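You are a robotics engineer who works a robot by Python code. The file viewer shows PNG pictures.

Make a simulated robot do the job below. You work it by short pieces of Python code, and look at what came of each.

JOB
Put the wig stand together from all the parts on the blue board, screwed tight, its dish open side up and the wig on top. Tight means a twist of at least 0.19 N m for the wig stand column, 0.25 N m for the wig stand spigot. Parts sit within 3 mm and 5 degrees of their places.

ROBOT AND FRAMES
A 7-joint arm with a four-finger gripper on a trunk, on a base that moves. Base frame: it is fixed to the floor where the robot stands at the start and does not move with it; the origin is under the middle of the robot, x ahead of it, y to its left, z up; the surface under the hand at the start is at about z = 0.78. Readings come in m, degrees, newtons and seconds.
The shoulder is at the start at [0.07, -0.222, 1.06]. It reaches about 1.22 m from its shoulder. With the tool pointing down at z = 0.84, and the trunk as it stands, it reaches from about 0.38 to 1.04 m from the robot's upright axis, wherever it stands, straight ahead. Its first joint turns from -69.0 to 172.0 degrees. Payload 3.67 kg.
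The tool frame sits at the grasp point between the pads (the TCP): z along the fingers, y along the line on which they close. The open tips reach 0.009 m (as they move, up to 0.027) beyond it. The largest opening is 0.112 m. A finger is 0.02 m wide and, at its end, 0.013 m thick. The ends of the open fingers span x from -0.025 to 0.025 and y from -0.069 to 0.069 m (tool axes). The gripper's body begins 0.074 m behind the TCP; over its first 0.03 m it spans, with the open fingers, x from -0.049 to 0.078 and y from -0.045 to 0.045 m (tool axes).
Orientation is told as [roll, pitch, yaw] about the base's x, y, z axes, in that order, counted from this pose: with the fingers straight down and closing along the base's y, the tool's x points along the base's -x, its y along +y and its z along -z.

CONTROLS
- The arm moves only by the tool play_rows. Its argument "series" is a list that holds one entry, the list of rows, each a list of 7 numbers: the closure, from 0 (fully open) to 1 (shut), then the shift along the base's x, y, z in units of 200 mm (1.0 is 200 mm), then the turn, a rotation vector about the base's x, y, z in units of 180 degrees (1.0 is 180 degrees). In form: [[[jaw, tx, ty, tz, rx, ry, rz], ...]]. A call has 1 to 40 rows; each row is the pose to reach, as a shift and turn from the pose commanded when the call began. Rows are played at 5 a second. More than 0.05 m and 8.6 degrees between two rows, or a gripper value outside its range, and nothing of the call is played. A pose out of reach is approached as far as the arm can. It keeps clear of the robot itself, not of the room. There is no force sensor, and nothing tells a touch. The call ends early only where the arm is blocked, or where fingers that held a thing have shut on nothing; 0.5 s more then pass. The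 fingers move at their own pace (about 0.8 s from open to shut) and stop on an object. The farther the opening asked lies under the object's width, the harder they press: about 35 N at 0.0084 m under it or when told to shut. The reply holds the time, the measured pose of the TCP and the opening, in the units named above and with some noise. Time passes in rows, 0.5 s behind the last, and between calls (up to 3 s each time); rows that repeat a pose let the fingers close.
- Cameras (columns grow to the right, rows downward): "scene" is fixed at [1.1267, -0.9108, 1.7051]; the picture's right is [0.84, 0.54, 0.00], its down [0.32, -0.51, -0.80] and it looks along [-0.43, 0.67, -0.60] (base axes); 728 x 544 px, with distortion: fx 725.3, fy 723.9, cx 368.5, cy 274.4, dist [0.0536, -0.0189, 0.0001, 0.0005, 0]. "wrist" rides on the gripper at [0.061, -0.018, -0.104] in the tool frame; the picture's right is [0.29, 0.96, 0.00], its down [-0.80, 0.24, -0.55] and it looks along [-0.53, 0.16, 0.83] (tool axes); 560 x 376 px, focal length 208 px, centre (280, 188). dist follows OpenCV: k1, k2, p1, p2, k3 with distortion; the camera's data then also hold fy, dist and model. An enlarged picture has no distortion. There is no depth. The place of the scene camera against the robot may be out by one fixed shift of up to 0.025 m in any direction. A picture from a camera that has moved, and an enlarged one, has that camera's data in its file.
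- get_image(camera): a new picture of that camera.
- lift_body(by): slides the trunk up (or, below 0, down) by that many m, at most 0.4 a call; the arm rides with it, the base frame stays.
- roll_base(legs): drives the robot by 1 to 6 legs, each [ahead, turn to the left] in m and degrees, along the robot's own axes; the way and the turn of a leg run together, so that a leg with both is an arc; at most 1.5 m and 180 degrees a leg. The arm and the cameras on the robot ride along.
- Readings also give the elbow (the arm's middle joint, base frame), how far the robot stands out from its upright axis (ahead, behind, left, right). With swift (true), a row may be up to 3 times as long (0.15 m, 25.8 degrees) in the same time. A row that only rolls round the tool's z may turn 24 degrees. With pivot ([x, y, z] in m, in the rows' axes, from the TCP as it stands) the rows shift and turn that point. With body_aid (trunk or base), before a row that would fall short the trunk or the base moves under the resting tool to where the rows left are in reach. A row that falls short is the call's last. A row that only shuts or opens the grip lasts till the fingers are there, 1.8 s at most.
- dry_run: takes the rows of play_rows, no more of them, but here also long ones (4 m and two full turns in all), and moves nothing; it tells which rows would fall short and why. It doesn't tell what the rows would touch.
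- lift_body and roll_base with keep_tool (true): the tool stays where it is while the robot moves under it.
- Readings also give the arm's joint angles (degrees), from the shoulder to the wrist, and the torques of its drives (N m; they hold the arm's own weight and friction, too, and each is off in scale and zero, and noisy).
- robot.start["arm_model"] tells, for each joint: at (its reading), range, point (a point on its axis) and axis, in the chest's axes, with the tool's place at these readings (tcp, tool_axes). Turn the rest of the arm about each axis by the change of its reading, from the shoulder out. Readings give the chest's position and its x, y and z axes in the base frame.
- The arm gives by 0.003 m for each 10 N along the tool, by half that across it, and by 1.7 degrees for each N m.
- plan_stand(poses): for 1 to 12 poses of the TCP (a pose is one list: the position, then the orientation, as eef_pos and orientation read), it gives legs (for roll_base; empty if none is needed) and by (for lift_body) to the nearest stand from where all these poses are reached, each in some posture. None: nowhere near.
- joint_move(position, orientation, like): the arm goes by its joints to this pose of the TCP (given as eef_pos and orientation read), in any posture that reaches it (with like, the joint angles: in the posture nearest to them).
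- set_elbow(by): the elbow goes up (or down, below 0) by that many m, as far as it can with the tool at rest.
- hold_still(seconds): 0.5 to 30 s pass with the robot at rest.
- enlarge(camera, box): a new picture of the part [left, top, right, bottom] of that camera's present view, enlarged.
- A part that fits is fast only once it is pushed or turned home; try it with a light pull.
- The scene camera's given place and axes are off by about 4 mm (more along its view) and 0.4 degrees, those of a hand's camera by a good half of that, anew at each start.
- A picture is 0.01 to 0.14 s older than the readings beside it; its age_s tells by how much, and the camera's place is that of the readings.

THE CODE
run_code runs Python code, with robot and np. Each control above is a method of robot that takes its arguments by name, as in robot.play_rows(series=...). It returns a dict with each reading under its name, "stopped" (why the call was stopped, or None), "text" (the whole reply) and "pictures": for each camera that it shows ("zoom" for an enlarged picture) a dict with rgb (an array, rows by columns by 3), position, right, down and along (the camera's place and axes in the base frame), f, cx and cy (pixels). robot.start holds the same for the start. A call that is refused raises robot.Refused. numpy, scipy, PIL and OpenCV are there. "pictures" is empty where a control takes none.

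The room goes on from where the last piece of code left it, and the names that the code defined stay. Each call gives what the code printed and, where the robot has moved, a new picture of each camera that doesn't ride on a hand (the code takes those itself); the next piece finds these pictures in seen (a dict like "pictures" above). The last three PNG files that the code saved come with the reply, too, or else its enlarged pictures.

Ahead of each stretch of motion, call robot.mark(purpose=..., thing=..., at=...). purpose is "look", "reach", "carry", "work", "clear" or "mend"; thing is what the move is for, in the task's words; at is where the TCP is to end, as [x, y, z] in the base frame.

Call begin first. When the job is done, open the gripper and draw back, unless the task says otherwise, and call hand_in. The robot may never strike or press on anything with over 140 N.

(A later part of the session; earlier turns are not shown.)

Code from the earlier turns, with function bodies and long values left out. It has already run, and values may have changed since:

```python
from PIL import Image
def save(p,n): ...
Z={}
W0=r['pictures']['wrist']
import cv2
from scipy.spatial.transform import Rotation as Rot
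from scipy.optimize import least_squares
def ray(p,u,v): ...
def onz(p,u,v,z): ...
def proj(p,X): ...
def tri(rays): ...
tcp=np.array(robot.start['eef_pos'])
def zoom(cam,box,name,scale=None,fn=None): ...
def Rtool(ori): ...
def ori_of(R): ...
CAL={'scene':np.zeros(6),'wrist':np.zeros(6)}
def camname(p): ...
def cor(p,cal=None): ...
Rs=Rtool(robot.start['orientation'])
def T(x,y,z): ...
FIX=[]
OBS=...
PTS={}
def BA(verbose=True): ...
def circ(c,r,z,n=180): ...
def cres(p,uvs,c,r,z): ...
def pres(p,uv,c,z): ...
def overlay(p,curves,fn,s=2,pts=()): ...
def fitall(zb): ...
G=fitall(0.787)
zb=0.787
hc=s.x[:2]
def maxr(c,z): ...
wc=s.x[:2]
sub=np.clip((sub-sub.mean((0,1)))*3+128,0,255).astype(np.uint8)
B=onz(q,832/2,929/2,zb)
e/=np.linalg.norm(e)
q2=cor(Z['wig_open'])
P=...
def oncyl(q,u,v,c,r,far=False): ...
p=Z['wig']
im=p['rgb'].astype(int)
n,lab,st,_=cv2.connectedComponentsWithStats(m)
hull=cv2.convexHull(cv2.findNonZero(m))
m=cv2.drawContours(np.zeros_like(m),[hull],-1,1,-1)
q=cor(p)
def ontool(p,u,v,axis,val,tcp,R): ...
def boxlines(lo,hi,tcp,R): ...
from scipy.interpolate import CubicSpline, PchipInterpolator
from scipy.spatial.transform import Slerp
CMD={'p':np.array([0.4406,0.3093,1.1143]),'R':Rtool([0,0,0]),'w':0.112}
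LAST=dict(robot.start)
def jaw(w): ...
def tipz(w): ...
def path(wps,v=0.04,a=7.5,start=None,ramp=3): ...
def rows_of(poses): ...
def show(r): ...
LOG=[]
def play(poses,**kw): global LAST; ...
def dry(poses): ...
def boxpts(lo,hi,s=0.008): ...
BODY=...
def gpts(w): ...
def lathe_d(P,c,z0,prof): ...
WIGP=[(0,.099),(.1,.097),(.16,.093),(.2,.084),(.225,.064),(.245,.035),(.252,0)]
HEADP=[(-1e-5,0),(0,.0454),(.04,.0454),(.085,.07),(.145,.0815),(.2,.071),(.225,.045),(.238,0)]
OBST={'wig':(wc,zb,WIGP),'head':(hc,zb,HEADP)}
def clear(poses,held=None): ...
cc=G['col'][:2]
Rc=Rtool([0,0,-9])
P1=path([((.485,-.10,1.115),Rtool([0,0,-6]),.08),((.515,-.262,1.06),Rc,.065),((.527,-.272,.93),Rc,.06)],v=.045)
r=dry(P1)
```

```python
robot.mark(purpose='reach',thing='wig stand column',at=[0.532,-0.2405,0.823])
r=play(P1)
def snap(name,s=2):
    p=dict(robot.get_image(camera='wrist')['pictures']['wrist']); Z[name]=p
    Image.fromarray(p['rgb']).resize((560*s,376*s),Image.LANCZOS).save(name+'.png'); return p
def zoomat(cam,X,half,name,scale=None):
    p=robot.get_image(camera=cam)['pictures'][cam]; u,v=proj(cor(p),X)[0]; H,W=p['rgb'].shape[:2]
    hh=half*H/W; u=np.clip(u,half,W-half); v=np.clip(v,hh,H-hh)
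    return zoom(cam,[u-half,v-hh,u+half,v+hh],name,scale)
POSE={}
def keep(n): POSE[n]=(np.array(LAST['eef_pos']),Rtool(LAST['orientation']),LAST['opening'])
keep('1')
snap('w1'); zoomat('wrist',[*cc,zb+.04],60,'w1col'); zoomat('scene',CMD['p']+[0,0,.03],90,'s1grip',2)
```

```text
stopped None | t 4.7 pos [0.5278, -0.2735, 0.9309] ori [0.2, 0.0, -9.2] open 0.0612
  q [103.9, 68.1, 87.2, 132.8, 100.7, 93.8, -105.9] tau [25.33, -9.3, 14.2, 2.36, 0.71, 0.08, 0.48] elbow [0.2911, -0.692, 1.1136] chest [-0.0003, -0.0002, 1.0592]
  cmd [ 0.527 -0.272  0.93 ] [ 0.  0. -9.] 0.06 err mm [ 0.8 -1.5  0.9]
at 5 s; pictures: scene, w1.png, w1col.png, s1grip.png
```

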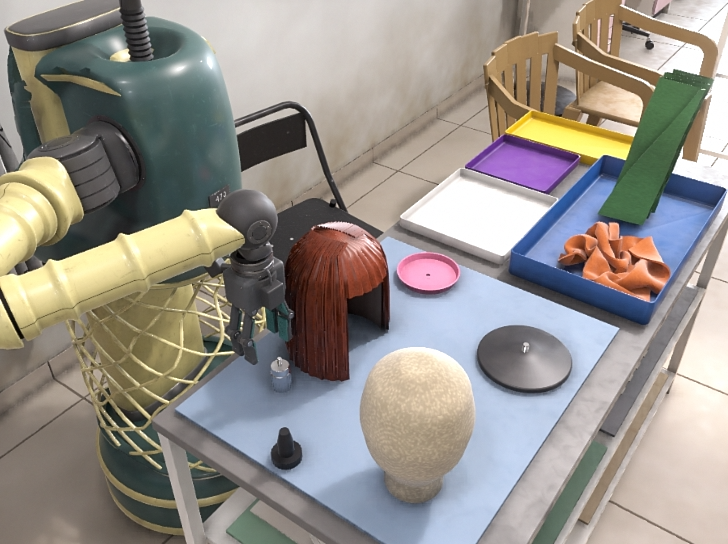

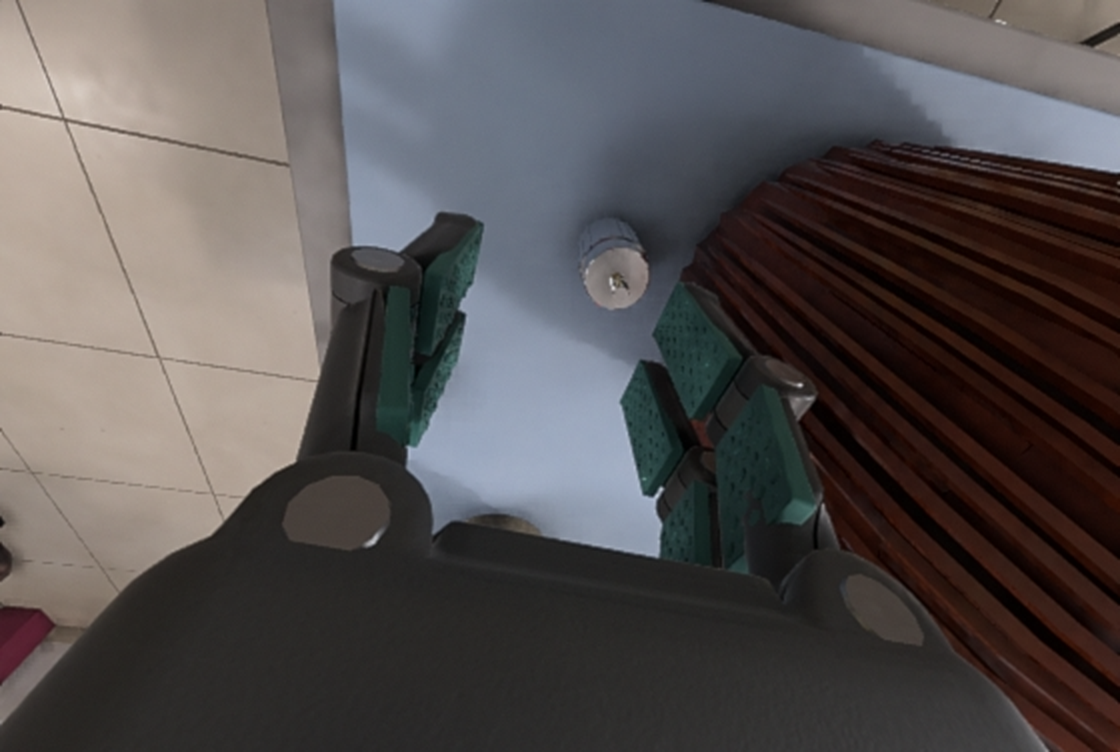

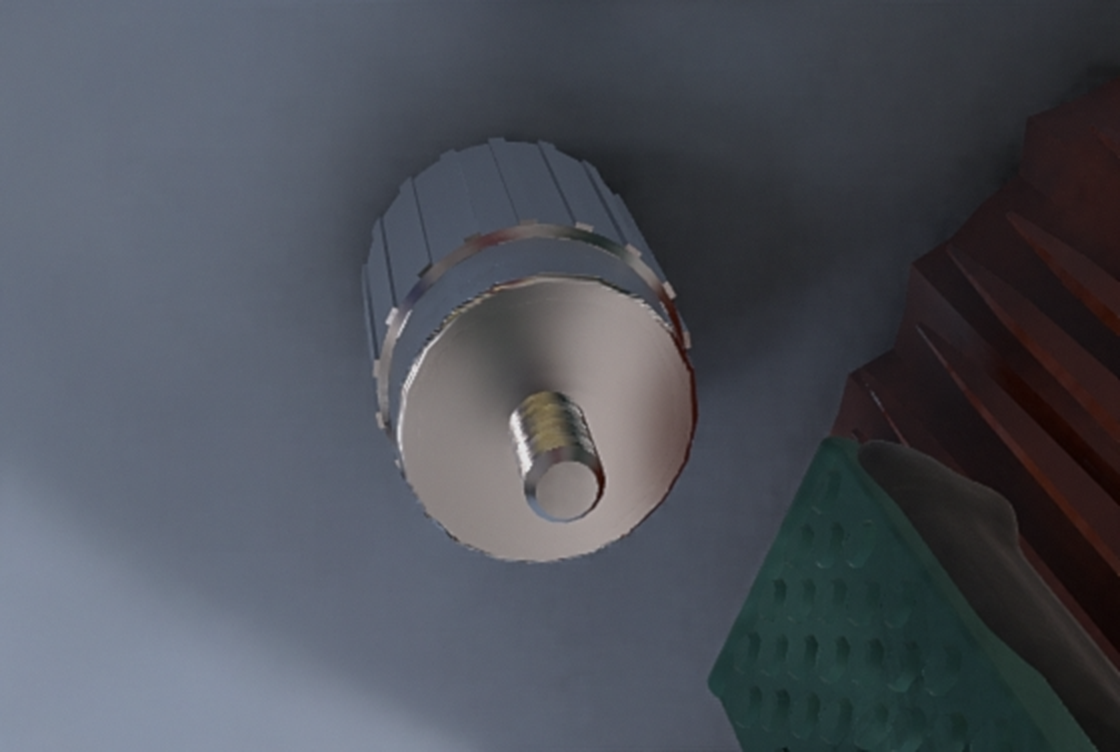

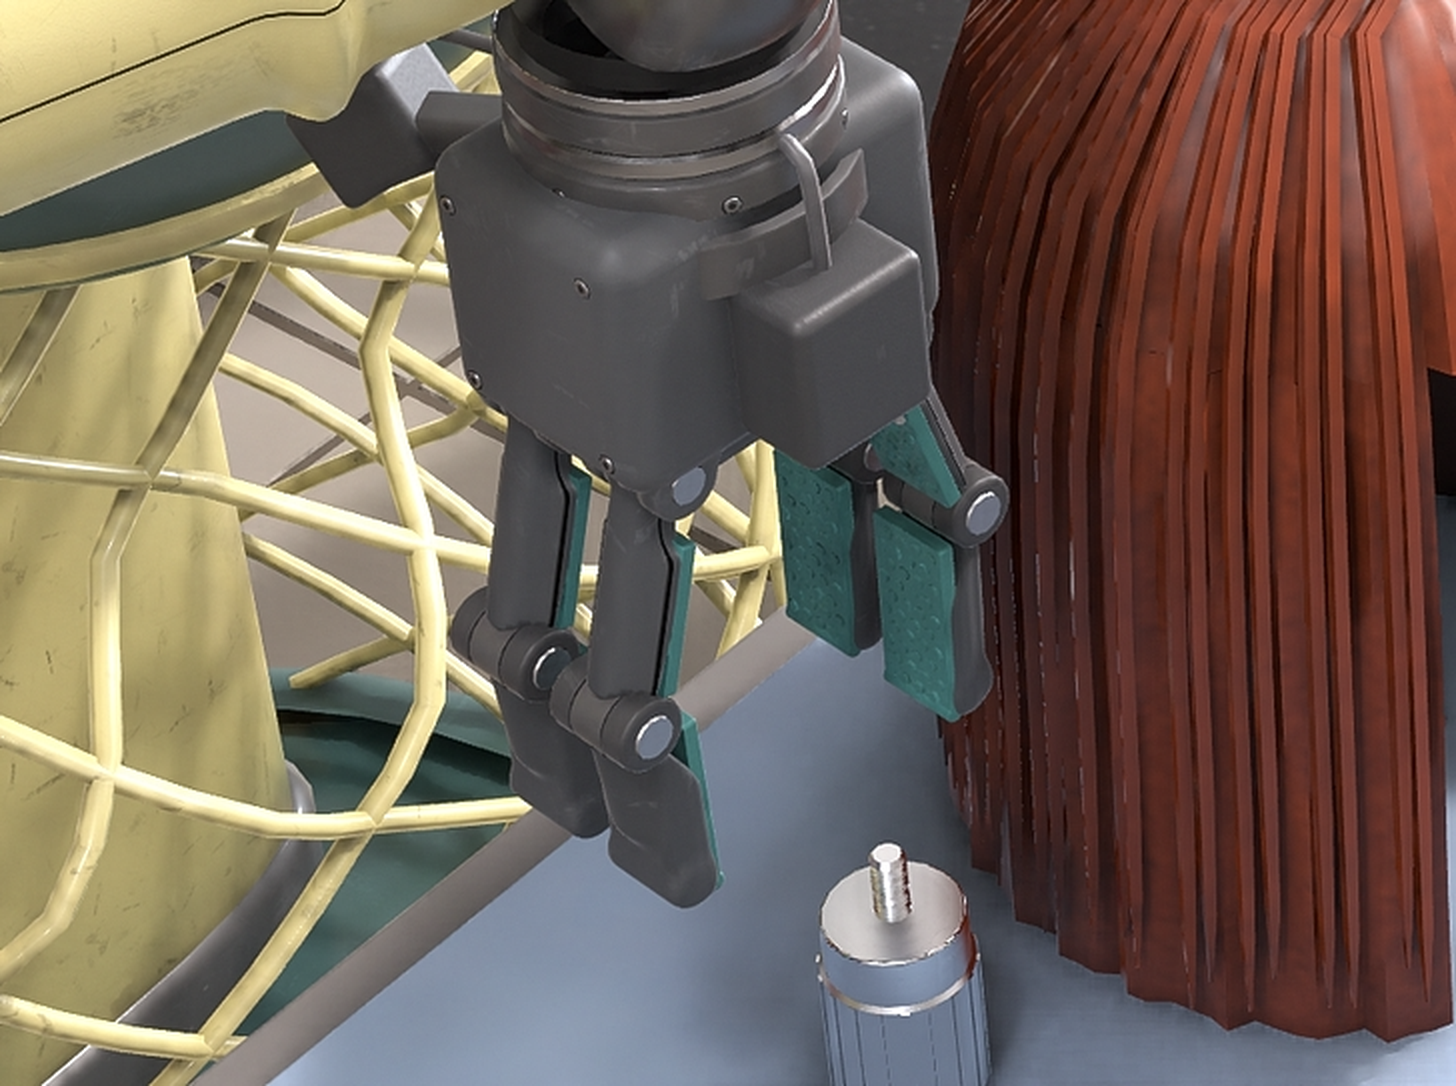

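```python
OBS['colstud']=[(Z['col'],317.5,179.5,1.5),(Z['w1col'],567/2,490/2,1.5)]
TOBS={'s1':[(Z['grip0'],252,248,'0',2),(Z['s1grip'],476/2,381/2,'1',2)],'s2':[(Z['grip0'],331,267,'0',2),(Z['s1grip'],607/2,465/2,'1',2)],
's3':[(Z['grip0'],252,146,'0',2),(Z['s1grip'],447/2,204/2,'1',2)],'s4':[(Z['grip0'],334,164,'0',2),(Z['s1grip'],582/2,288/2,'1',2)]}
POSE['0']=(tcp,Rs,.1118)
TP={'s1':np.array([.018,-.043,-.087]),'s2':np.array([-.018,-.043,-.087]),'s3':np.array([.018,-.043,-.128]),'s4':np.array([-.018,-.043,-.128])}
EXTRA=[lambda P:(P['c1'][2]-0.785)/0.005, lambda P:np.array([P['s1'][0]+P['s2'][0],P['s3'][0]+P['s4'][0],P['s1'][0]-P['s3'][0],P['s1'][1]-P['s2'][1],P['s1'][1]-P['s3'][1],P['s1'][1]-P['s4'][1],P['s1'][2]-P['s2'][2],P['s3'][2]-P['s4'][2]])/1e-4, lambda P:(P['s1'][1]+.044)/.0015]
def BA(verbose=True):
    names=list(OBS);tn=list(TOBS)
    x0=np.concatenate([CAL['scene'],CAL['wrist']]+[tri([ray(cor(p),u,v) for p,u,v,s in OBS[n]])[0] for n in names]+[TP[n] for n in tn])
    def res(x):
        cal={'scene':x[:6],'wrist':x[6:12]}
        r=[x[:3]/0.013,x[3:6]/np.radians(0.35),x[6:9]/0.0025,x[9:12]/np.radians(0.25)]
        for p,u,v,X,s in FIX: r.append((proj(cor(p,cal),X)[0]-[u,v])/s)
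        P={n:x[12+3*i:15+3*i] for i,n in enumerate(names+tn)}
        for n in names:
            for p,u,v,s in OBS[n]: r.append((proj(cor(p,cal),P[n])[0]-[u,v])/s)
        for n in tn:
            for p,u,v,k,s in TOBS[n]: r.append((proj(cor(p,cal),POSE[k][0]+POSE[k][1]@P[n])[0]-[u,v])/s)
        for e in EXTRA: r.append(np.atleast_1d(e(P)))
        return np.concatenate(r)
    s=least_squares(res,x0,x_scale=0.001)
    CAL['scene'],CAL['wrist']=s.x[:6],s.x[6:12]
    sd=np.sqrt(np.diag(np.linalg.inv(s.jac.T@s.jac)))
    for i,n in enumerate(names+tn): PTS[n]=s.x[12+3*i:15+3*i]
    if verbose:
        print('cost',s.cost,len(s.fun)-len(x0))
        for k,o in (('scene',0),('wrist',6)): print(k,s.x[o:o+3]*1e3,np.degrees(s.x[o+3:o+6]),'sd',sd[o:o+3]*1e3,np.degrees(sd[o+3:o+6]))
        for i,n in enumerate(names):
            if n[0] not in 'tb' or len(n)>2: print(n,PTS[n],'sd',sd[12+3*i:15+3*i]*1e3,[np.round(proj(cor(p),PTS[n])[0]-[u,v],1).tolist() for p,u,v,_ in OBS[n]])
        for n in tn: print(n,PTS[n],[np.round(proj(cor(p),POSE[k][0]+POSE[k][1]@PTS[n])[0]-[u,v],1).tolist() for p,u,v,k,_ in TOBS[n]])
BA()
for i in range(3):
    p=robot.get_image(camera='wrist')['pictures']['wrist']; print(p['position'],p['right'],p['along'],POSE['1'][1].T@(p['position']-POSE['1'][0]))
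q=cor(Z['w1'])
for uv in [(684,269),(697,246),(721,215),(757,184),(783,170),(832,148),(877,141)]:
    X=onz(q,uv[0]/2,uv[1]/2,zb);print(X,np.linalg.norm(X[:2]-wc),np.linalg.norm(X[:2]-PTS['colstud'][:2]))
for uv,x in [((484,223),.025),((473,282),.005),((465,314),-.005),((459,357),-.025),((680,283),.025),((653,335),.005),((641,361),-.005),((620,402),-.025)]:
    print(ontool(Z['w1'],uv[0]/2,uv[1]/2,0,x,*POSE['1'][:2]))
print(tipz(.0612))
```

```text
cost 7.999804314526441 46
scene [  4.7782   6.2687 -14.8442] [-0.0357  0.1348  0.3027] sd [4.4173 4.8048 4.3001] [0.2076 0.1836 0.116 ]
wrist [-0.0196 -2.1896  2.1402] [-0.0707  0.0228 -0.0676] sd [0.5941 0.4324 0.3862] [0.1759 0.2193 0.1418]
dishhole [0.5995 0.1701 0.7932] sd [1.2242 1.3085 1.2366] [[0.2, -0.0], [-0.0, -0.1]]
c1 [0.4501 0.2551 0.7883] sd [1.206  1.2682 1.6967] [[-0.5, 0.3], [0.1, 0.2]]
colstud [ 0.5333 -0.2436  0.8559] sd [0.5055 0.4479 0.9951] [[1.0, -0.7], [-0.9, -0.7]]
s1 [ 0.0189 -0.0409 -0.0861] [[0.2, 0.5], [-1.4, 0.3]]
s2 [-0.0189 -0.0409 -0.0861] [[1.0, -0.9], [-0.7, 0.5]]
s3 [ 0.0189 -0.0409 -0.1279] [[1.1, 0.3], [-0.8, 0.8]]
s4 [-0.0189 -0.0409 -0.1279] [[0.4, -1.0], [-0.7, 0.3]]
[ 0.4654 -0.2809  1.0345] [-0.1306  0.9914  0.0032] [ 0.55    0.0751 -0.8317] [ 0.0604 -0.0169 -0.1037]
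[ 0.4654 -0.2809  1.0345] [-0.1306  0.9914  0.0032] [ 0.55    0.0751 -0.8317] [ 0.0604 -0.0169 -0.1037]
[ 0.4654 -0.2809  1.0345] [-0.1306  0.9914  0.0032] [ 0.55    0.0751 -0.8317] [ 0.0604 -0.0169 -0.1037]
[ 0.5399 -0.1946  0.787 ] 0.09989014221331956 0.04948755922962803
[ 0.5255 -0.1911  0.787 ] 0.09970830460478594 0.0530787701871077
[ 0.5069 -0.1832  0.787 ] 0.0995899793419539 0.06596859497066535
[ 0.4889 -0.1694  0.787 ] 0.09870685688421181 0.08653367099683867
[ 0.4805 -0.1583  0.787 ] 0.09701880126762319 0.10033115444676093
[ 0.4673 -0.1375  0.787 ] 0.09680065452222819 0.12497828404441225
[ 0.4613 -0.116   0.787 ] 0.0955837921218624 0.14651927369736767
[ 0.025  -0.03    0.0275]
[ 0.005  -0.0301  0.0295]
[-0.005  -0.0302  0.0254]
[-0.025  -0.0299  0.0297]
[0.025  0.034  0.0269]
[0.005  0.0334 0.0272]
[-0.005   0.0328  0.0252]
[-0.025   0.0328  0.0263]
0.024806366661663103
at 5 s; pictures: none, as the robot has not moved
```

```python
zb=0.788
Mc=np.stack([W0['right'],W0['down'],W0['along']],1)
MOUNT_R=Rs.T@Mc; MOUNT_p=Rs.T@(W0['position']-tcp)
def campose(p=None):
    p=p or robot.get_image(camera='wrist')['pictures']['wrist']
    M=np.stack([p['right'],p['down'],p['along']],1); R=Rot.from_matrix(M@MOUNT_R.T).as_matrix()
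    return p['position']-R@MOUNT_p,R
def keep(n):
    P,R=campose(); POSE[n]=(P,R,LAST['opening']); print('campose',P,ori_of(R).round(2),'minus cmd',((P-CMD['p'])*1e3).round(1))
keep('1')
cc=np.array([.5335,-.2436])
P2=path([((cc[0],cc[1]-.003,.893),None,.048),((cc[0],cc[1]-.0005,.86),None,.045),((*cc,.826),None,.045)],v=.025)
clear(P2)
P2+=[(P2[-1][0],Rc,.045),(P2[-1][0],Rc,.0)]
r=play(P2); keep('2')
snap('w2'); zoomat('scene',CMD['p']+[0,0,.03],90,'s2grip',2)
```

```text
campose [ 0.5268 -0.2722  0.9317] [ 0.14  0.01 -9.2 ] minus cmd [-0.2 -0.2  1.7]
7 rows; clearance {'wig': (np.float64(7.4), 6), 'head': (np.float64(161.7), 4), 'board': (np.float64(11.5), 6)}
stopped None | t 7.2 pos [0.5351, -0.2436, 0.827] ori [-0.1, 0.0, -9.1] open 0.0321
  q [95.9, 64.4, 81.6, 133.3, 89.7, 86.2, -102.2] tau [25.11, -4.24, 15.92, 4.79, 0.31, 0.5, 0.59] elbow [0.3266, -0.6767, 1.0818] chest [-0.0004, 0.0, 1.0597]
  cmd [ 0.5335 -0.2436  0.826 ] [ 0.  0. -9.] 0.0 err mm [1.6 0.  1. ]
campose [ 0.5338 -0.2423  0.8263] [-0.21  0.01 -9.06] minus cmd [0.3 1.3 0.3]
at 7 s; pictures: scene, w2.png, s2grip.png
```

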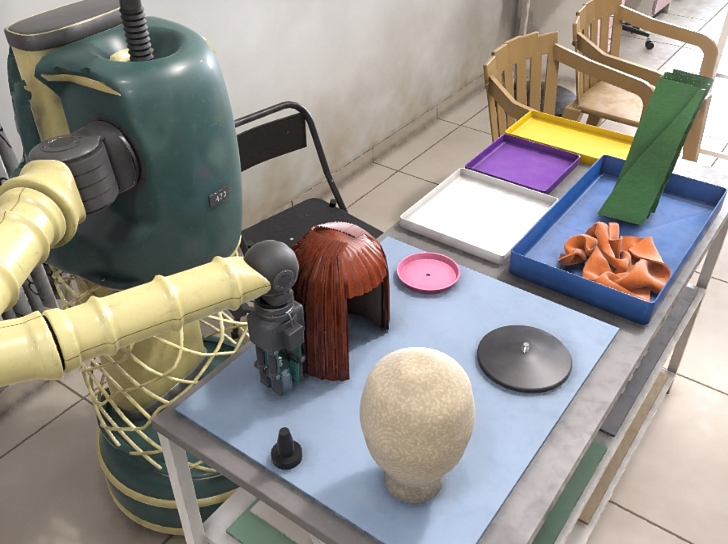

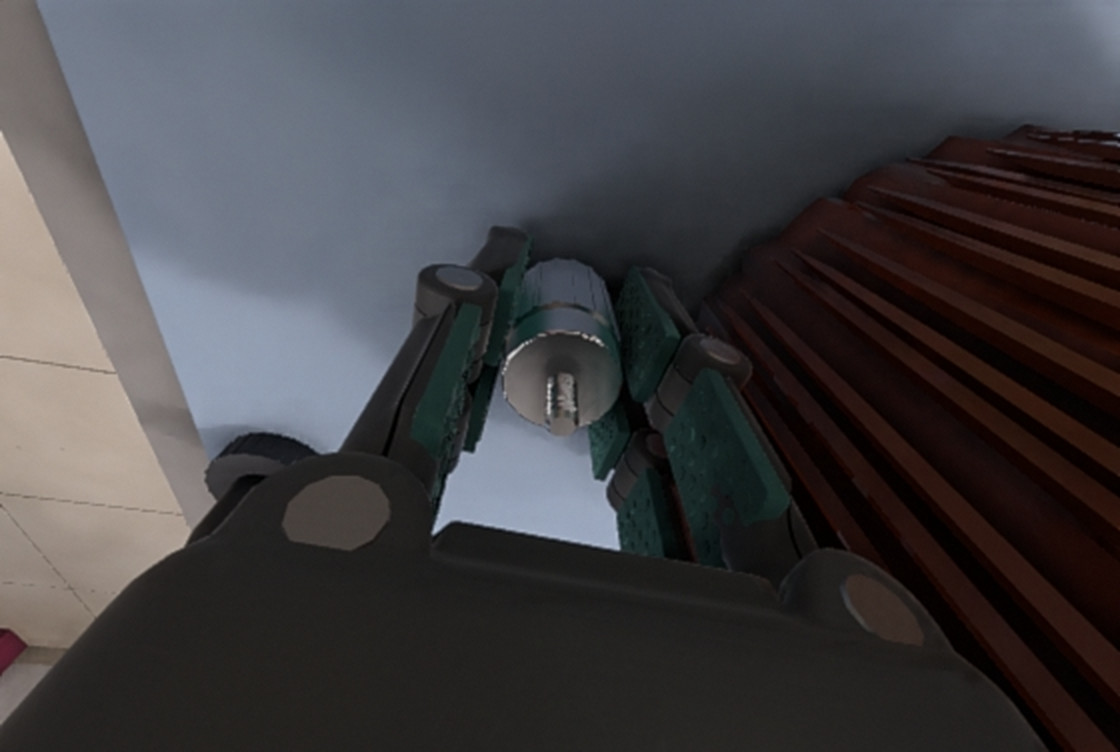

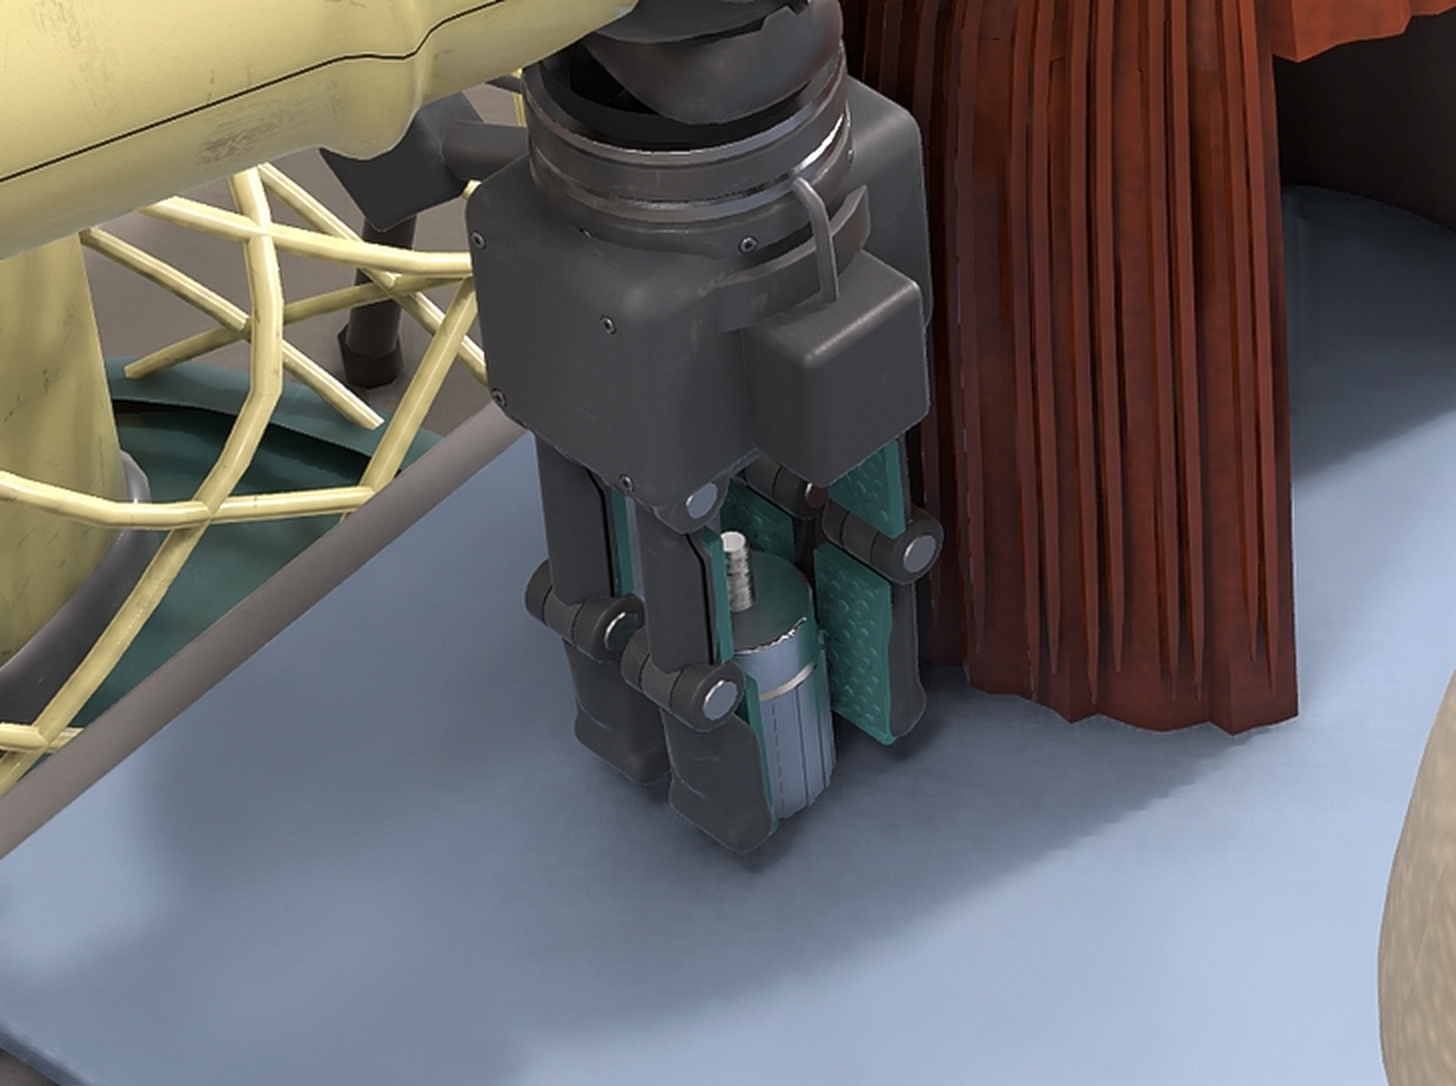

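```python
AM=robot.start['arm_model']
AP=np.array(AM['point']);AX=np.array(AM['axis']);AX/=np.linalg.norm(AX,axis=1)[:,None];Q0=np.array(AM['at']);LIM=np.array(AM['range'])
def fk(q,chest):
    R=np.eye(3);t=np.zeros(3);P=[];A=[]
    for i in range(7):
        P.append(R@AP[i]+t);A.append(R@AX[i])
        Ri=Rot.from_rotvec(AX[i]*np.radians(q[i]-Q0[i])).as_matrix()
        t=t+R@(AP[i]-Ri@AP[i]);R=R@Ri
    return R@AM['tcp']+t+chest,R@np.array(AM['tool_axes']).T,np.array(P)+chest,np.array(A)
def ikstep(q,p_,R_,chest,Wt=np.ones(7),qn=None,kn=0):
    q=np.array(q,float)
    for it in range(12):
        x,R,P,A=fk(q,chest); e=np.r_[p_-x,Rot.from_matrix(R_@R.T).as_rotvec()]
        J=np.vstack([np.cross(A,x-P).T,A.T]); Wi=np.diag(1/Wt); Ji=Wi@J.T@np.linalg.inv(J@Wi@J.T+1e-6*np.eye(6))
        dq=Ji@e
        if qn is not None and it==0: dq+=(np.eye(7)-Ji@J)@np.radians(qn-q)*kn
        q+=np.degrees(dq)
        if np.abs(e).max()<1e-5 and it>0: break
    return q
def sim(poses,q=None,chest=None,**k):
    q=LAST['joint angles'] if q is None else q; chest=np.array(LAST['chest position']) if chest is None else chest; Q=[]
    for p_,R_,w in poses: q=ikstep(q,p_,R_,chest,**k);Q.append(q)
    return np.array(Q)
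ch=np.array(LAST['chest position'])
print(fk(LAST['joint angles'],ch)[0])
for kn in (0,.02,.1,.5):
    Q=sim(P1+P2,Q0,qn=Q0,kn=kn);print(kn,Q[len(P1)-1].round(1),Q[-1].round(1),fk(Q[-1],ch)[2][3])
for n,uv in zip(['s1','s2','s3','s4'],[(499,397),(627,483),(478,240),(608,324)]): TOBS[n].append((Z['s2grip'],uv[0]/2,uv[1]/2,'2',2))
p=zoom('wrist',[215,110,345,235],'w2col')
```

```text
[ 0.5337 -0.2427  0.8261]
0 [ 103.3   68.    87.7  132.7  100.5   94.  -106.1] [  95.4   64.7   82.2  133.3   89.7   86.3 -102.5] [ 0.324  -0.6759  1.0789]
0.02 [ 103.7   68.    87.3  132.7  100.6   93.9 -106.1] [  96.7   64.6   80.7  133.3   89.9   85.7 -102.5] [ 0.3242 -0.6756  1.0839]
0.1 [ 104.9   68.    86.   132.7  100.7   93.4 -106.2] [ 100.2   64.3   76.8  133.3   90.4   84.  -102.5] [ 0.3246 -0.6744  1.0971]
0.5 [ 107.8   67.9   82.7  132.7  101.1   92.2 -106.4] [ 103.9   63.8   72.5  133.3   91.    82.2 -102.5] [ 0.3251 -0.6727  1.1117]
at 7 s; pictures: w2col.png
```

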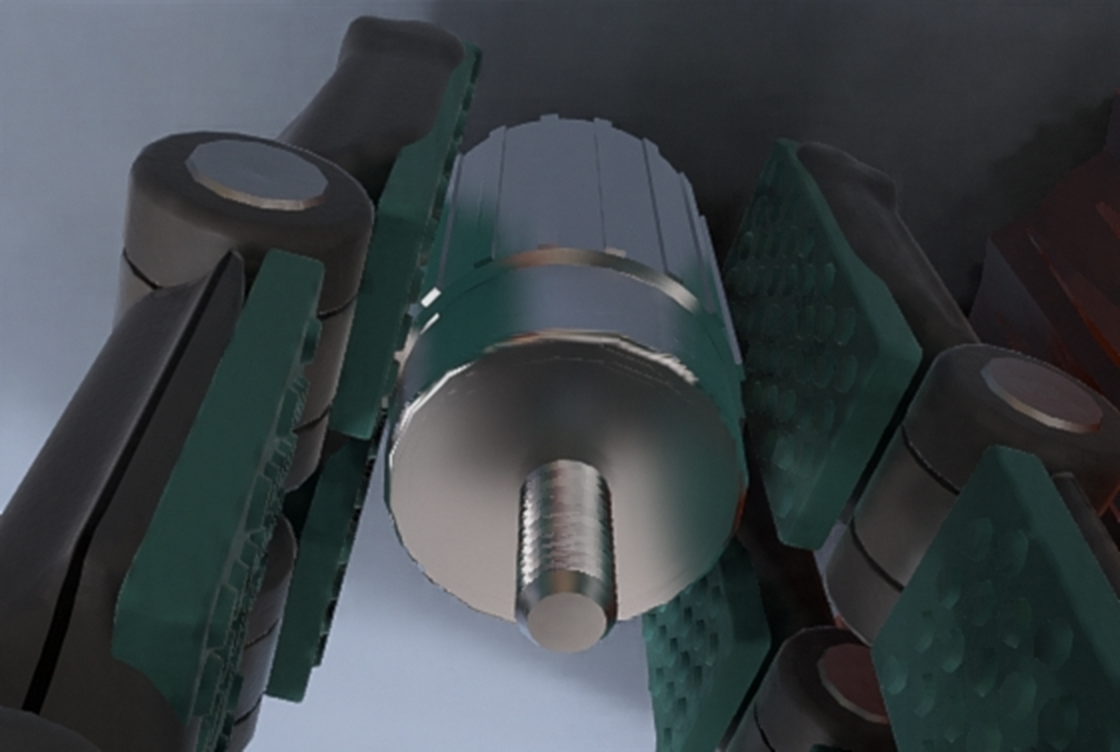

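```python
BA(False);print(CAL)
P_,R_=POSE['2'][:2]
def tcirc(p,uvs,z,P_,R_,r=None):
    X=np.array([ontool(p,u,v,2,z,P_,R_)[:2] for u,v in uvs])
    s=least_squares(lambda x:np.linalg.norm(X-x[:2],axis=1)-(r or x[2]),[0,0,.02]); return s.x*1e3,np.abs(s.fun).max()*1e3
print('stud',ontool(Z['w2col'],283,311,2,.037-.0665,P_,R_))
X,e=tri([ray(cor(Z['w2col']),283,311),ray(cor(Z['s2grip']),733/2,541/2)]);print(X,R_.T@(X-P_),e)
for z in (.036,.037,.038):
    print(z,'top',tcirc(Z['w2col'],np.array([(386,480),(410,562),(470,610),(680,595),(735,540),(746,480),(565,330),(480,348),(660,355)])/2,z-.0485,P_,R_),'bot',tcirc(Z['w2col'],np.array([(460,152),(498,126),(548,114),(603,118),(648,139),(682,173)])/2,z,P_,R_,.0178))
def armclear(poses,q=None,chest=None,verbose=True):
    chest=np.array(LAST['chest position']) if chest is None else chest
    Q=sim(poses,q,chest,qn=Q0,kn=.008);out={}
    for q in Q:
        x,R,P,A=fk(q,chest)
        pts=np.vstack([np.linspace(P[1],P[3],15),np.linspace(P[3],P[5],20)]);rad=np.r_[np.full(15,.075),np.linspace(.07,.045,20)]
        for n,o in OBST.items(): out.setdefault(n,[]).append((lathe_d(pts,*o)-rad).min())
        over=(pts[:,0]>.33)&(pts[:,1]>-.5)
        out.setdefault('table',[]).append((pts[:,2]-rad-zb)[over].min() if over.any() else 1)
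    mar=np.minimum(Q-LIM[:,0],LIM[:,1]-Q).min(0)
    if verbose: print(' arm',{n:(round(min(v)*1e3),int(np.argmin(v))) for n,v in out.items()},'q',Q[-1].round(0),'margin',mar.round(0),'elbow',P[3].round(2))
    return Q
bc=np.array([.866,.04])
for dz in (0,.12,.2):
    print('dz',dz); c2=ch+[0,0,dz]
    st=(CMD['p']+[0,0,dz],Rc,0)
    A=path([((.60,-.265,max(.95,.826+dz)),None,None),((.72,-.16,1.0),None,None),((*bc,.95),Rtool([0,0,30]),None),((*bc,.85),None,None)],start=st); Q=armclear(A,None,c2);clear(A)
    B=path([((*bc,.93),None,None),((.63,.2,.92),Rtool([0,0,0]),None),((.6,.23,.82),None,None)],start=A[-1]); Q=armclear(B,Q[-1],c2)
    C=path([((.63,.2,.92),Rtool([0,0,0]),None),((.866,.1,.9),None,None)],start=B[-1]); Q=armclear(C,Q[-1],c2)
    D=path([((.8,0,1.0),None,None),((.68,-.2,1.0),None,None),((.635,-.362,.95),None,None),((.635,-.362,.82),None,None)],start=C[-1]); Q=armclear(D,Q[-1],c2);clear(D)
```

```text
{'scene': array([ 0.0067, -0.0037, -0.0204, -0.0077,  0.0013,  0.004 ]), 'wrist': array([-0.    , -0.0023,  0.0021, -0.002 ,  0.0006, -0.0017])}
stud [ 0.0019 -0.0004 -0.0295]
[ 0.5328 -0.242   0.855 ] [ 0.0011  0.0001 -0.0287] [np.float64(0.000324321952215081), np.float64(0.0003243219522150537)]
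0.036 top (array([ 1.6633, -0.3711, 15.4709]), np.float64(0.2476112616730513)) bot (array([ 0.8421, -0.4487, 20.    ]), np.float64(0.21071863490904064))
0.037 top (array([ 0.9967, -0.1644, 15.648 ]), np.float64(0.2504467586145198)) bot (array([ 0.5552, -0.3459, 20.    ]), np.float64(0.18626481160196467))
0.038 top (array([ 0.3302,  0.0423, 15.8252]), np.float64(0.25328166384912776)) bot (array([ 0.2685, -0.2434, 20.    ]), np.float64(0.16124086792036058))
dz 0
 arm {'wig': (54, 0), 'head': (74, 19), 'table': (216, 19)} q [  94.   17.   85.   75.   95.   87. -153.] margin [64. 40. 59. 11. 61. 19. 19.] elbow [ 0.58 -0.34  1.09]
20 rows; clearance {'wig': (np.float64(12.7), 0), 'head': (np.float64(58.5), 7), 'board': (np.float64(24.1), 0)}
 arm {'wig': (-5, 14), 'head': (81, 0), 'table': (209, 14)} q [ 96.   7.  81. 100.  95.  81. -87.] margin [68. 30. 60. 44. 63. 24. 19.] elbow [ 0.59 -0.25  1.11]
 arm {'wig': (3, 0), 'head': (124, 11), 'table': (221, 0)} q [  98.   11.   83.   70.   99.   88. -122.] margin [68. 30. 61. 43. 63. 27. 50.] elbow [ 0.58 -0.29  1.13]
 arm {'wig': (81, 0), 'head': (96, 19), 'table': (209, 19)} q [  98.   69.   78.  117.   91.   85. -132.] margin [62. 35. 61. 27. 60. 18. 40.] elbow [ 0.29 -0.69  1.08]
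20 rows; clearance {'wig': (np.float64(40.0), 9), 'head': (np.float64(59.5), 11), 'board': (np.float64(6.6), 19)}
dz 0.12
 arm {'wig': (88, 17), 'head': (101, 17), 'table': (239, 17)} q [  88.   17.   81.   74.   91.   80. -153.] margin [72. 40. 63. 12. 68. 27. 19.] elbow [ 0.58 -0.34  1.15]
18 rows; clearance {'wig': (np.float64(38.9), 0), 'head': (np.float64(56.0), 5), 'board': (np.float64(36.6), 17)}
 arm {'wig': (21, 14), 'head': (107, 0), 'table': (209, 14)} q [ 88.   6.  76.  98.  86.  77. -87.] margin [76. 29. 64. 44. 70. 31. 19.] elbow [ 0.59 -0.24  1.15]
 arm {'wig': (30, 0), 'head': (152, 11), 'table': (221, 0)} q [  92.   11.   80.   70.   95.   82. -121.] margin [76. 29. 66. 44. 69. 33. 51.] elbow [ 0.59 -0.29  1.19]
 arm {'wig': (115, 0), 'head': (96, 19), 'table': (209, 19)} q [  91.   67.   72.  115.   83.   75. -131.] margin [68. 35. 65. 27. 66. 28. 40.] elbow [ 0.3  -0.69  1.17]
20 rows; clearance {'wig': (np.float64(40.0), 9), 'head': (np.float64(59.5), 11), 'board': (np.float64(6.6), 19)}
dz 0.2
 arm {'wig': (103, 17), 'head': (120, 17), 'table': (239, 17)} q [  83.   15.   79.   70.   88.   76. -154.] margin [74. 38. 65. 12. 72. 29. 18.] elbow [ 0.58 -0.32  1.19]
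18 rows; clearance {'wig': (np.float64(52.9), 5), 'head': (np.float64(59.0), 5), 'board': (np.float64(36.6), 17)}
 arm {'wig': (37, 14), 'head': (127, 0), 'table': (209, 14)} q [ 82.   5.  73.  95.  81.  74. -87.] margin [81. 28. 67. 46. 73. 35. 18.] elbow [ 0.58 -0.23  1.18]
 arm {'wig': (46, 0), 'head': (172, 11), 'table': (221, 0)} q [  87.   10.   78.   68.   92.   77. -122.] margin [81. 28. 69. 46. 72. 37. 50.] elbow [ 0.59 -0.28  1.22]
 arm {'wig': (134, 0), 'head': (96, 19), 'table': (209, 19)} q [  87.   64.   68.  112.   79.   68. -130.] margin [73. 34. 67. 27. 70. 34. 41.] elbow [ 0.32 -0.68  1.23]
20 rows; clearance {'wig': (np.float64(40.0), 9), 'head': (np.float64(59.5), 11), 'board': (np.float64(6.6), 19)}
at 7 s; pictures: none, as the robot has not moved
```

```python
robot.mark(purpose='carry',thing='wig stand column',at=[0.866,0.04,0.855])
r=robot.lift_body(by=0.2); LAST=r; CMD['p']=CMD['p']+[0,0,.2]; show(r)
Rb=Rtool([0,0,38])
A=path([((.63,-.245,1.026),Rtool([0,0,0]),None),((.76,-.1,1.01),Rtool([0,0,22]),None),((*bc,.94),Rb,None)],v=.045); Q=armclear(A);clear(A)
r=play(A); keep('3')
snap('w3'); zoomat('wrist',[*bc,zb+.03],50,'w3base'); zoomat('scene',CMD['p']+[0,0,.0],110,'s3grip',2)
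```

```text
stopped None | t 10.3 pos [0.5348, -0.2438, 1.0261] ori [-0.1, 0.0, -9.1] open 0.0321
  q [96.0, 64.5, 81.9, 133.3, 90.0, 86.4, -102.2] tau [27.42, -5.13, 15.82, 5.36, 0.57, 0.33, 0.52] elbow [0.3262, -0.6765, 1.2793] chest [0.0009, -0.0005, 1.2585]
  cmd [ 0.5335 -0.2436  1.026 ] [ 0.  0. -9.] 0.0 err mm [ 1.3 -0.2  0.1]
 arm {'wig': (158, 12), 'head': (168, 12), 'table': (329, 12)} q [  88.   17.   82.   74.   91.   81. -161.] margin [74. 40. 65. 12. 72. 29. 11.] elbow [ 0.58 -0.34  1.24]
13 rows; clearance {'wig': (np.float64(49.2), 1), 'head': (np.float64(57.4), 4), 'board': (np.float64(126.6), 12)}
stopped None | t 13.5 pos [0.868, 0.0413, 0.9408] ori [0.2, -0.1, 37.9] open 0.0317
  q [87.7, 16.8, 82.4, 73.4, 90.5, 81.4, -161.2] tau [53.1, -1.67, 17.62, 4.76, 0.32, 0.12, 0.45] elbow [0.5794, -0.3366, 1.2346] chest [0.0005, -0.0001, 1.2589]
  cmd [0.866 0.04  0.94 ] [ 0.  0. 38.] 0.0 err mm [2.  1.3 0.8]
campose [0.8674 0.0388 0.9403] [ 0.16  0.12 37.99] minus cmd [ 1.4 -1.2  0.3]
at 13 s; pictures: scene, w3.png, w3base.png, s3grip.png
```

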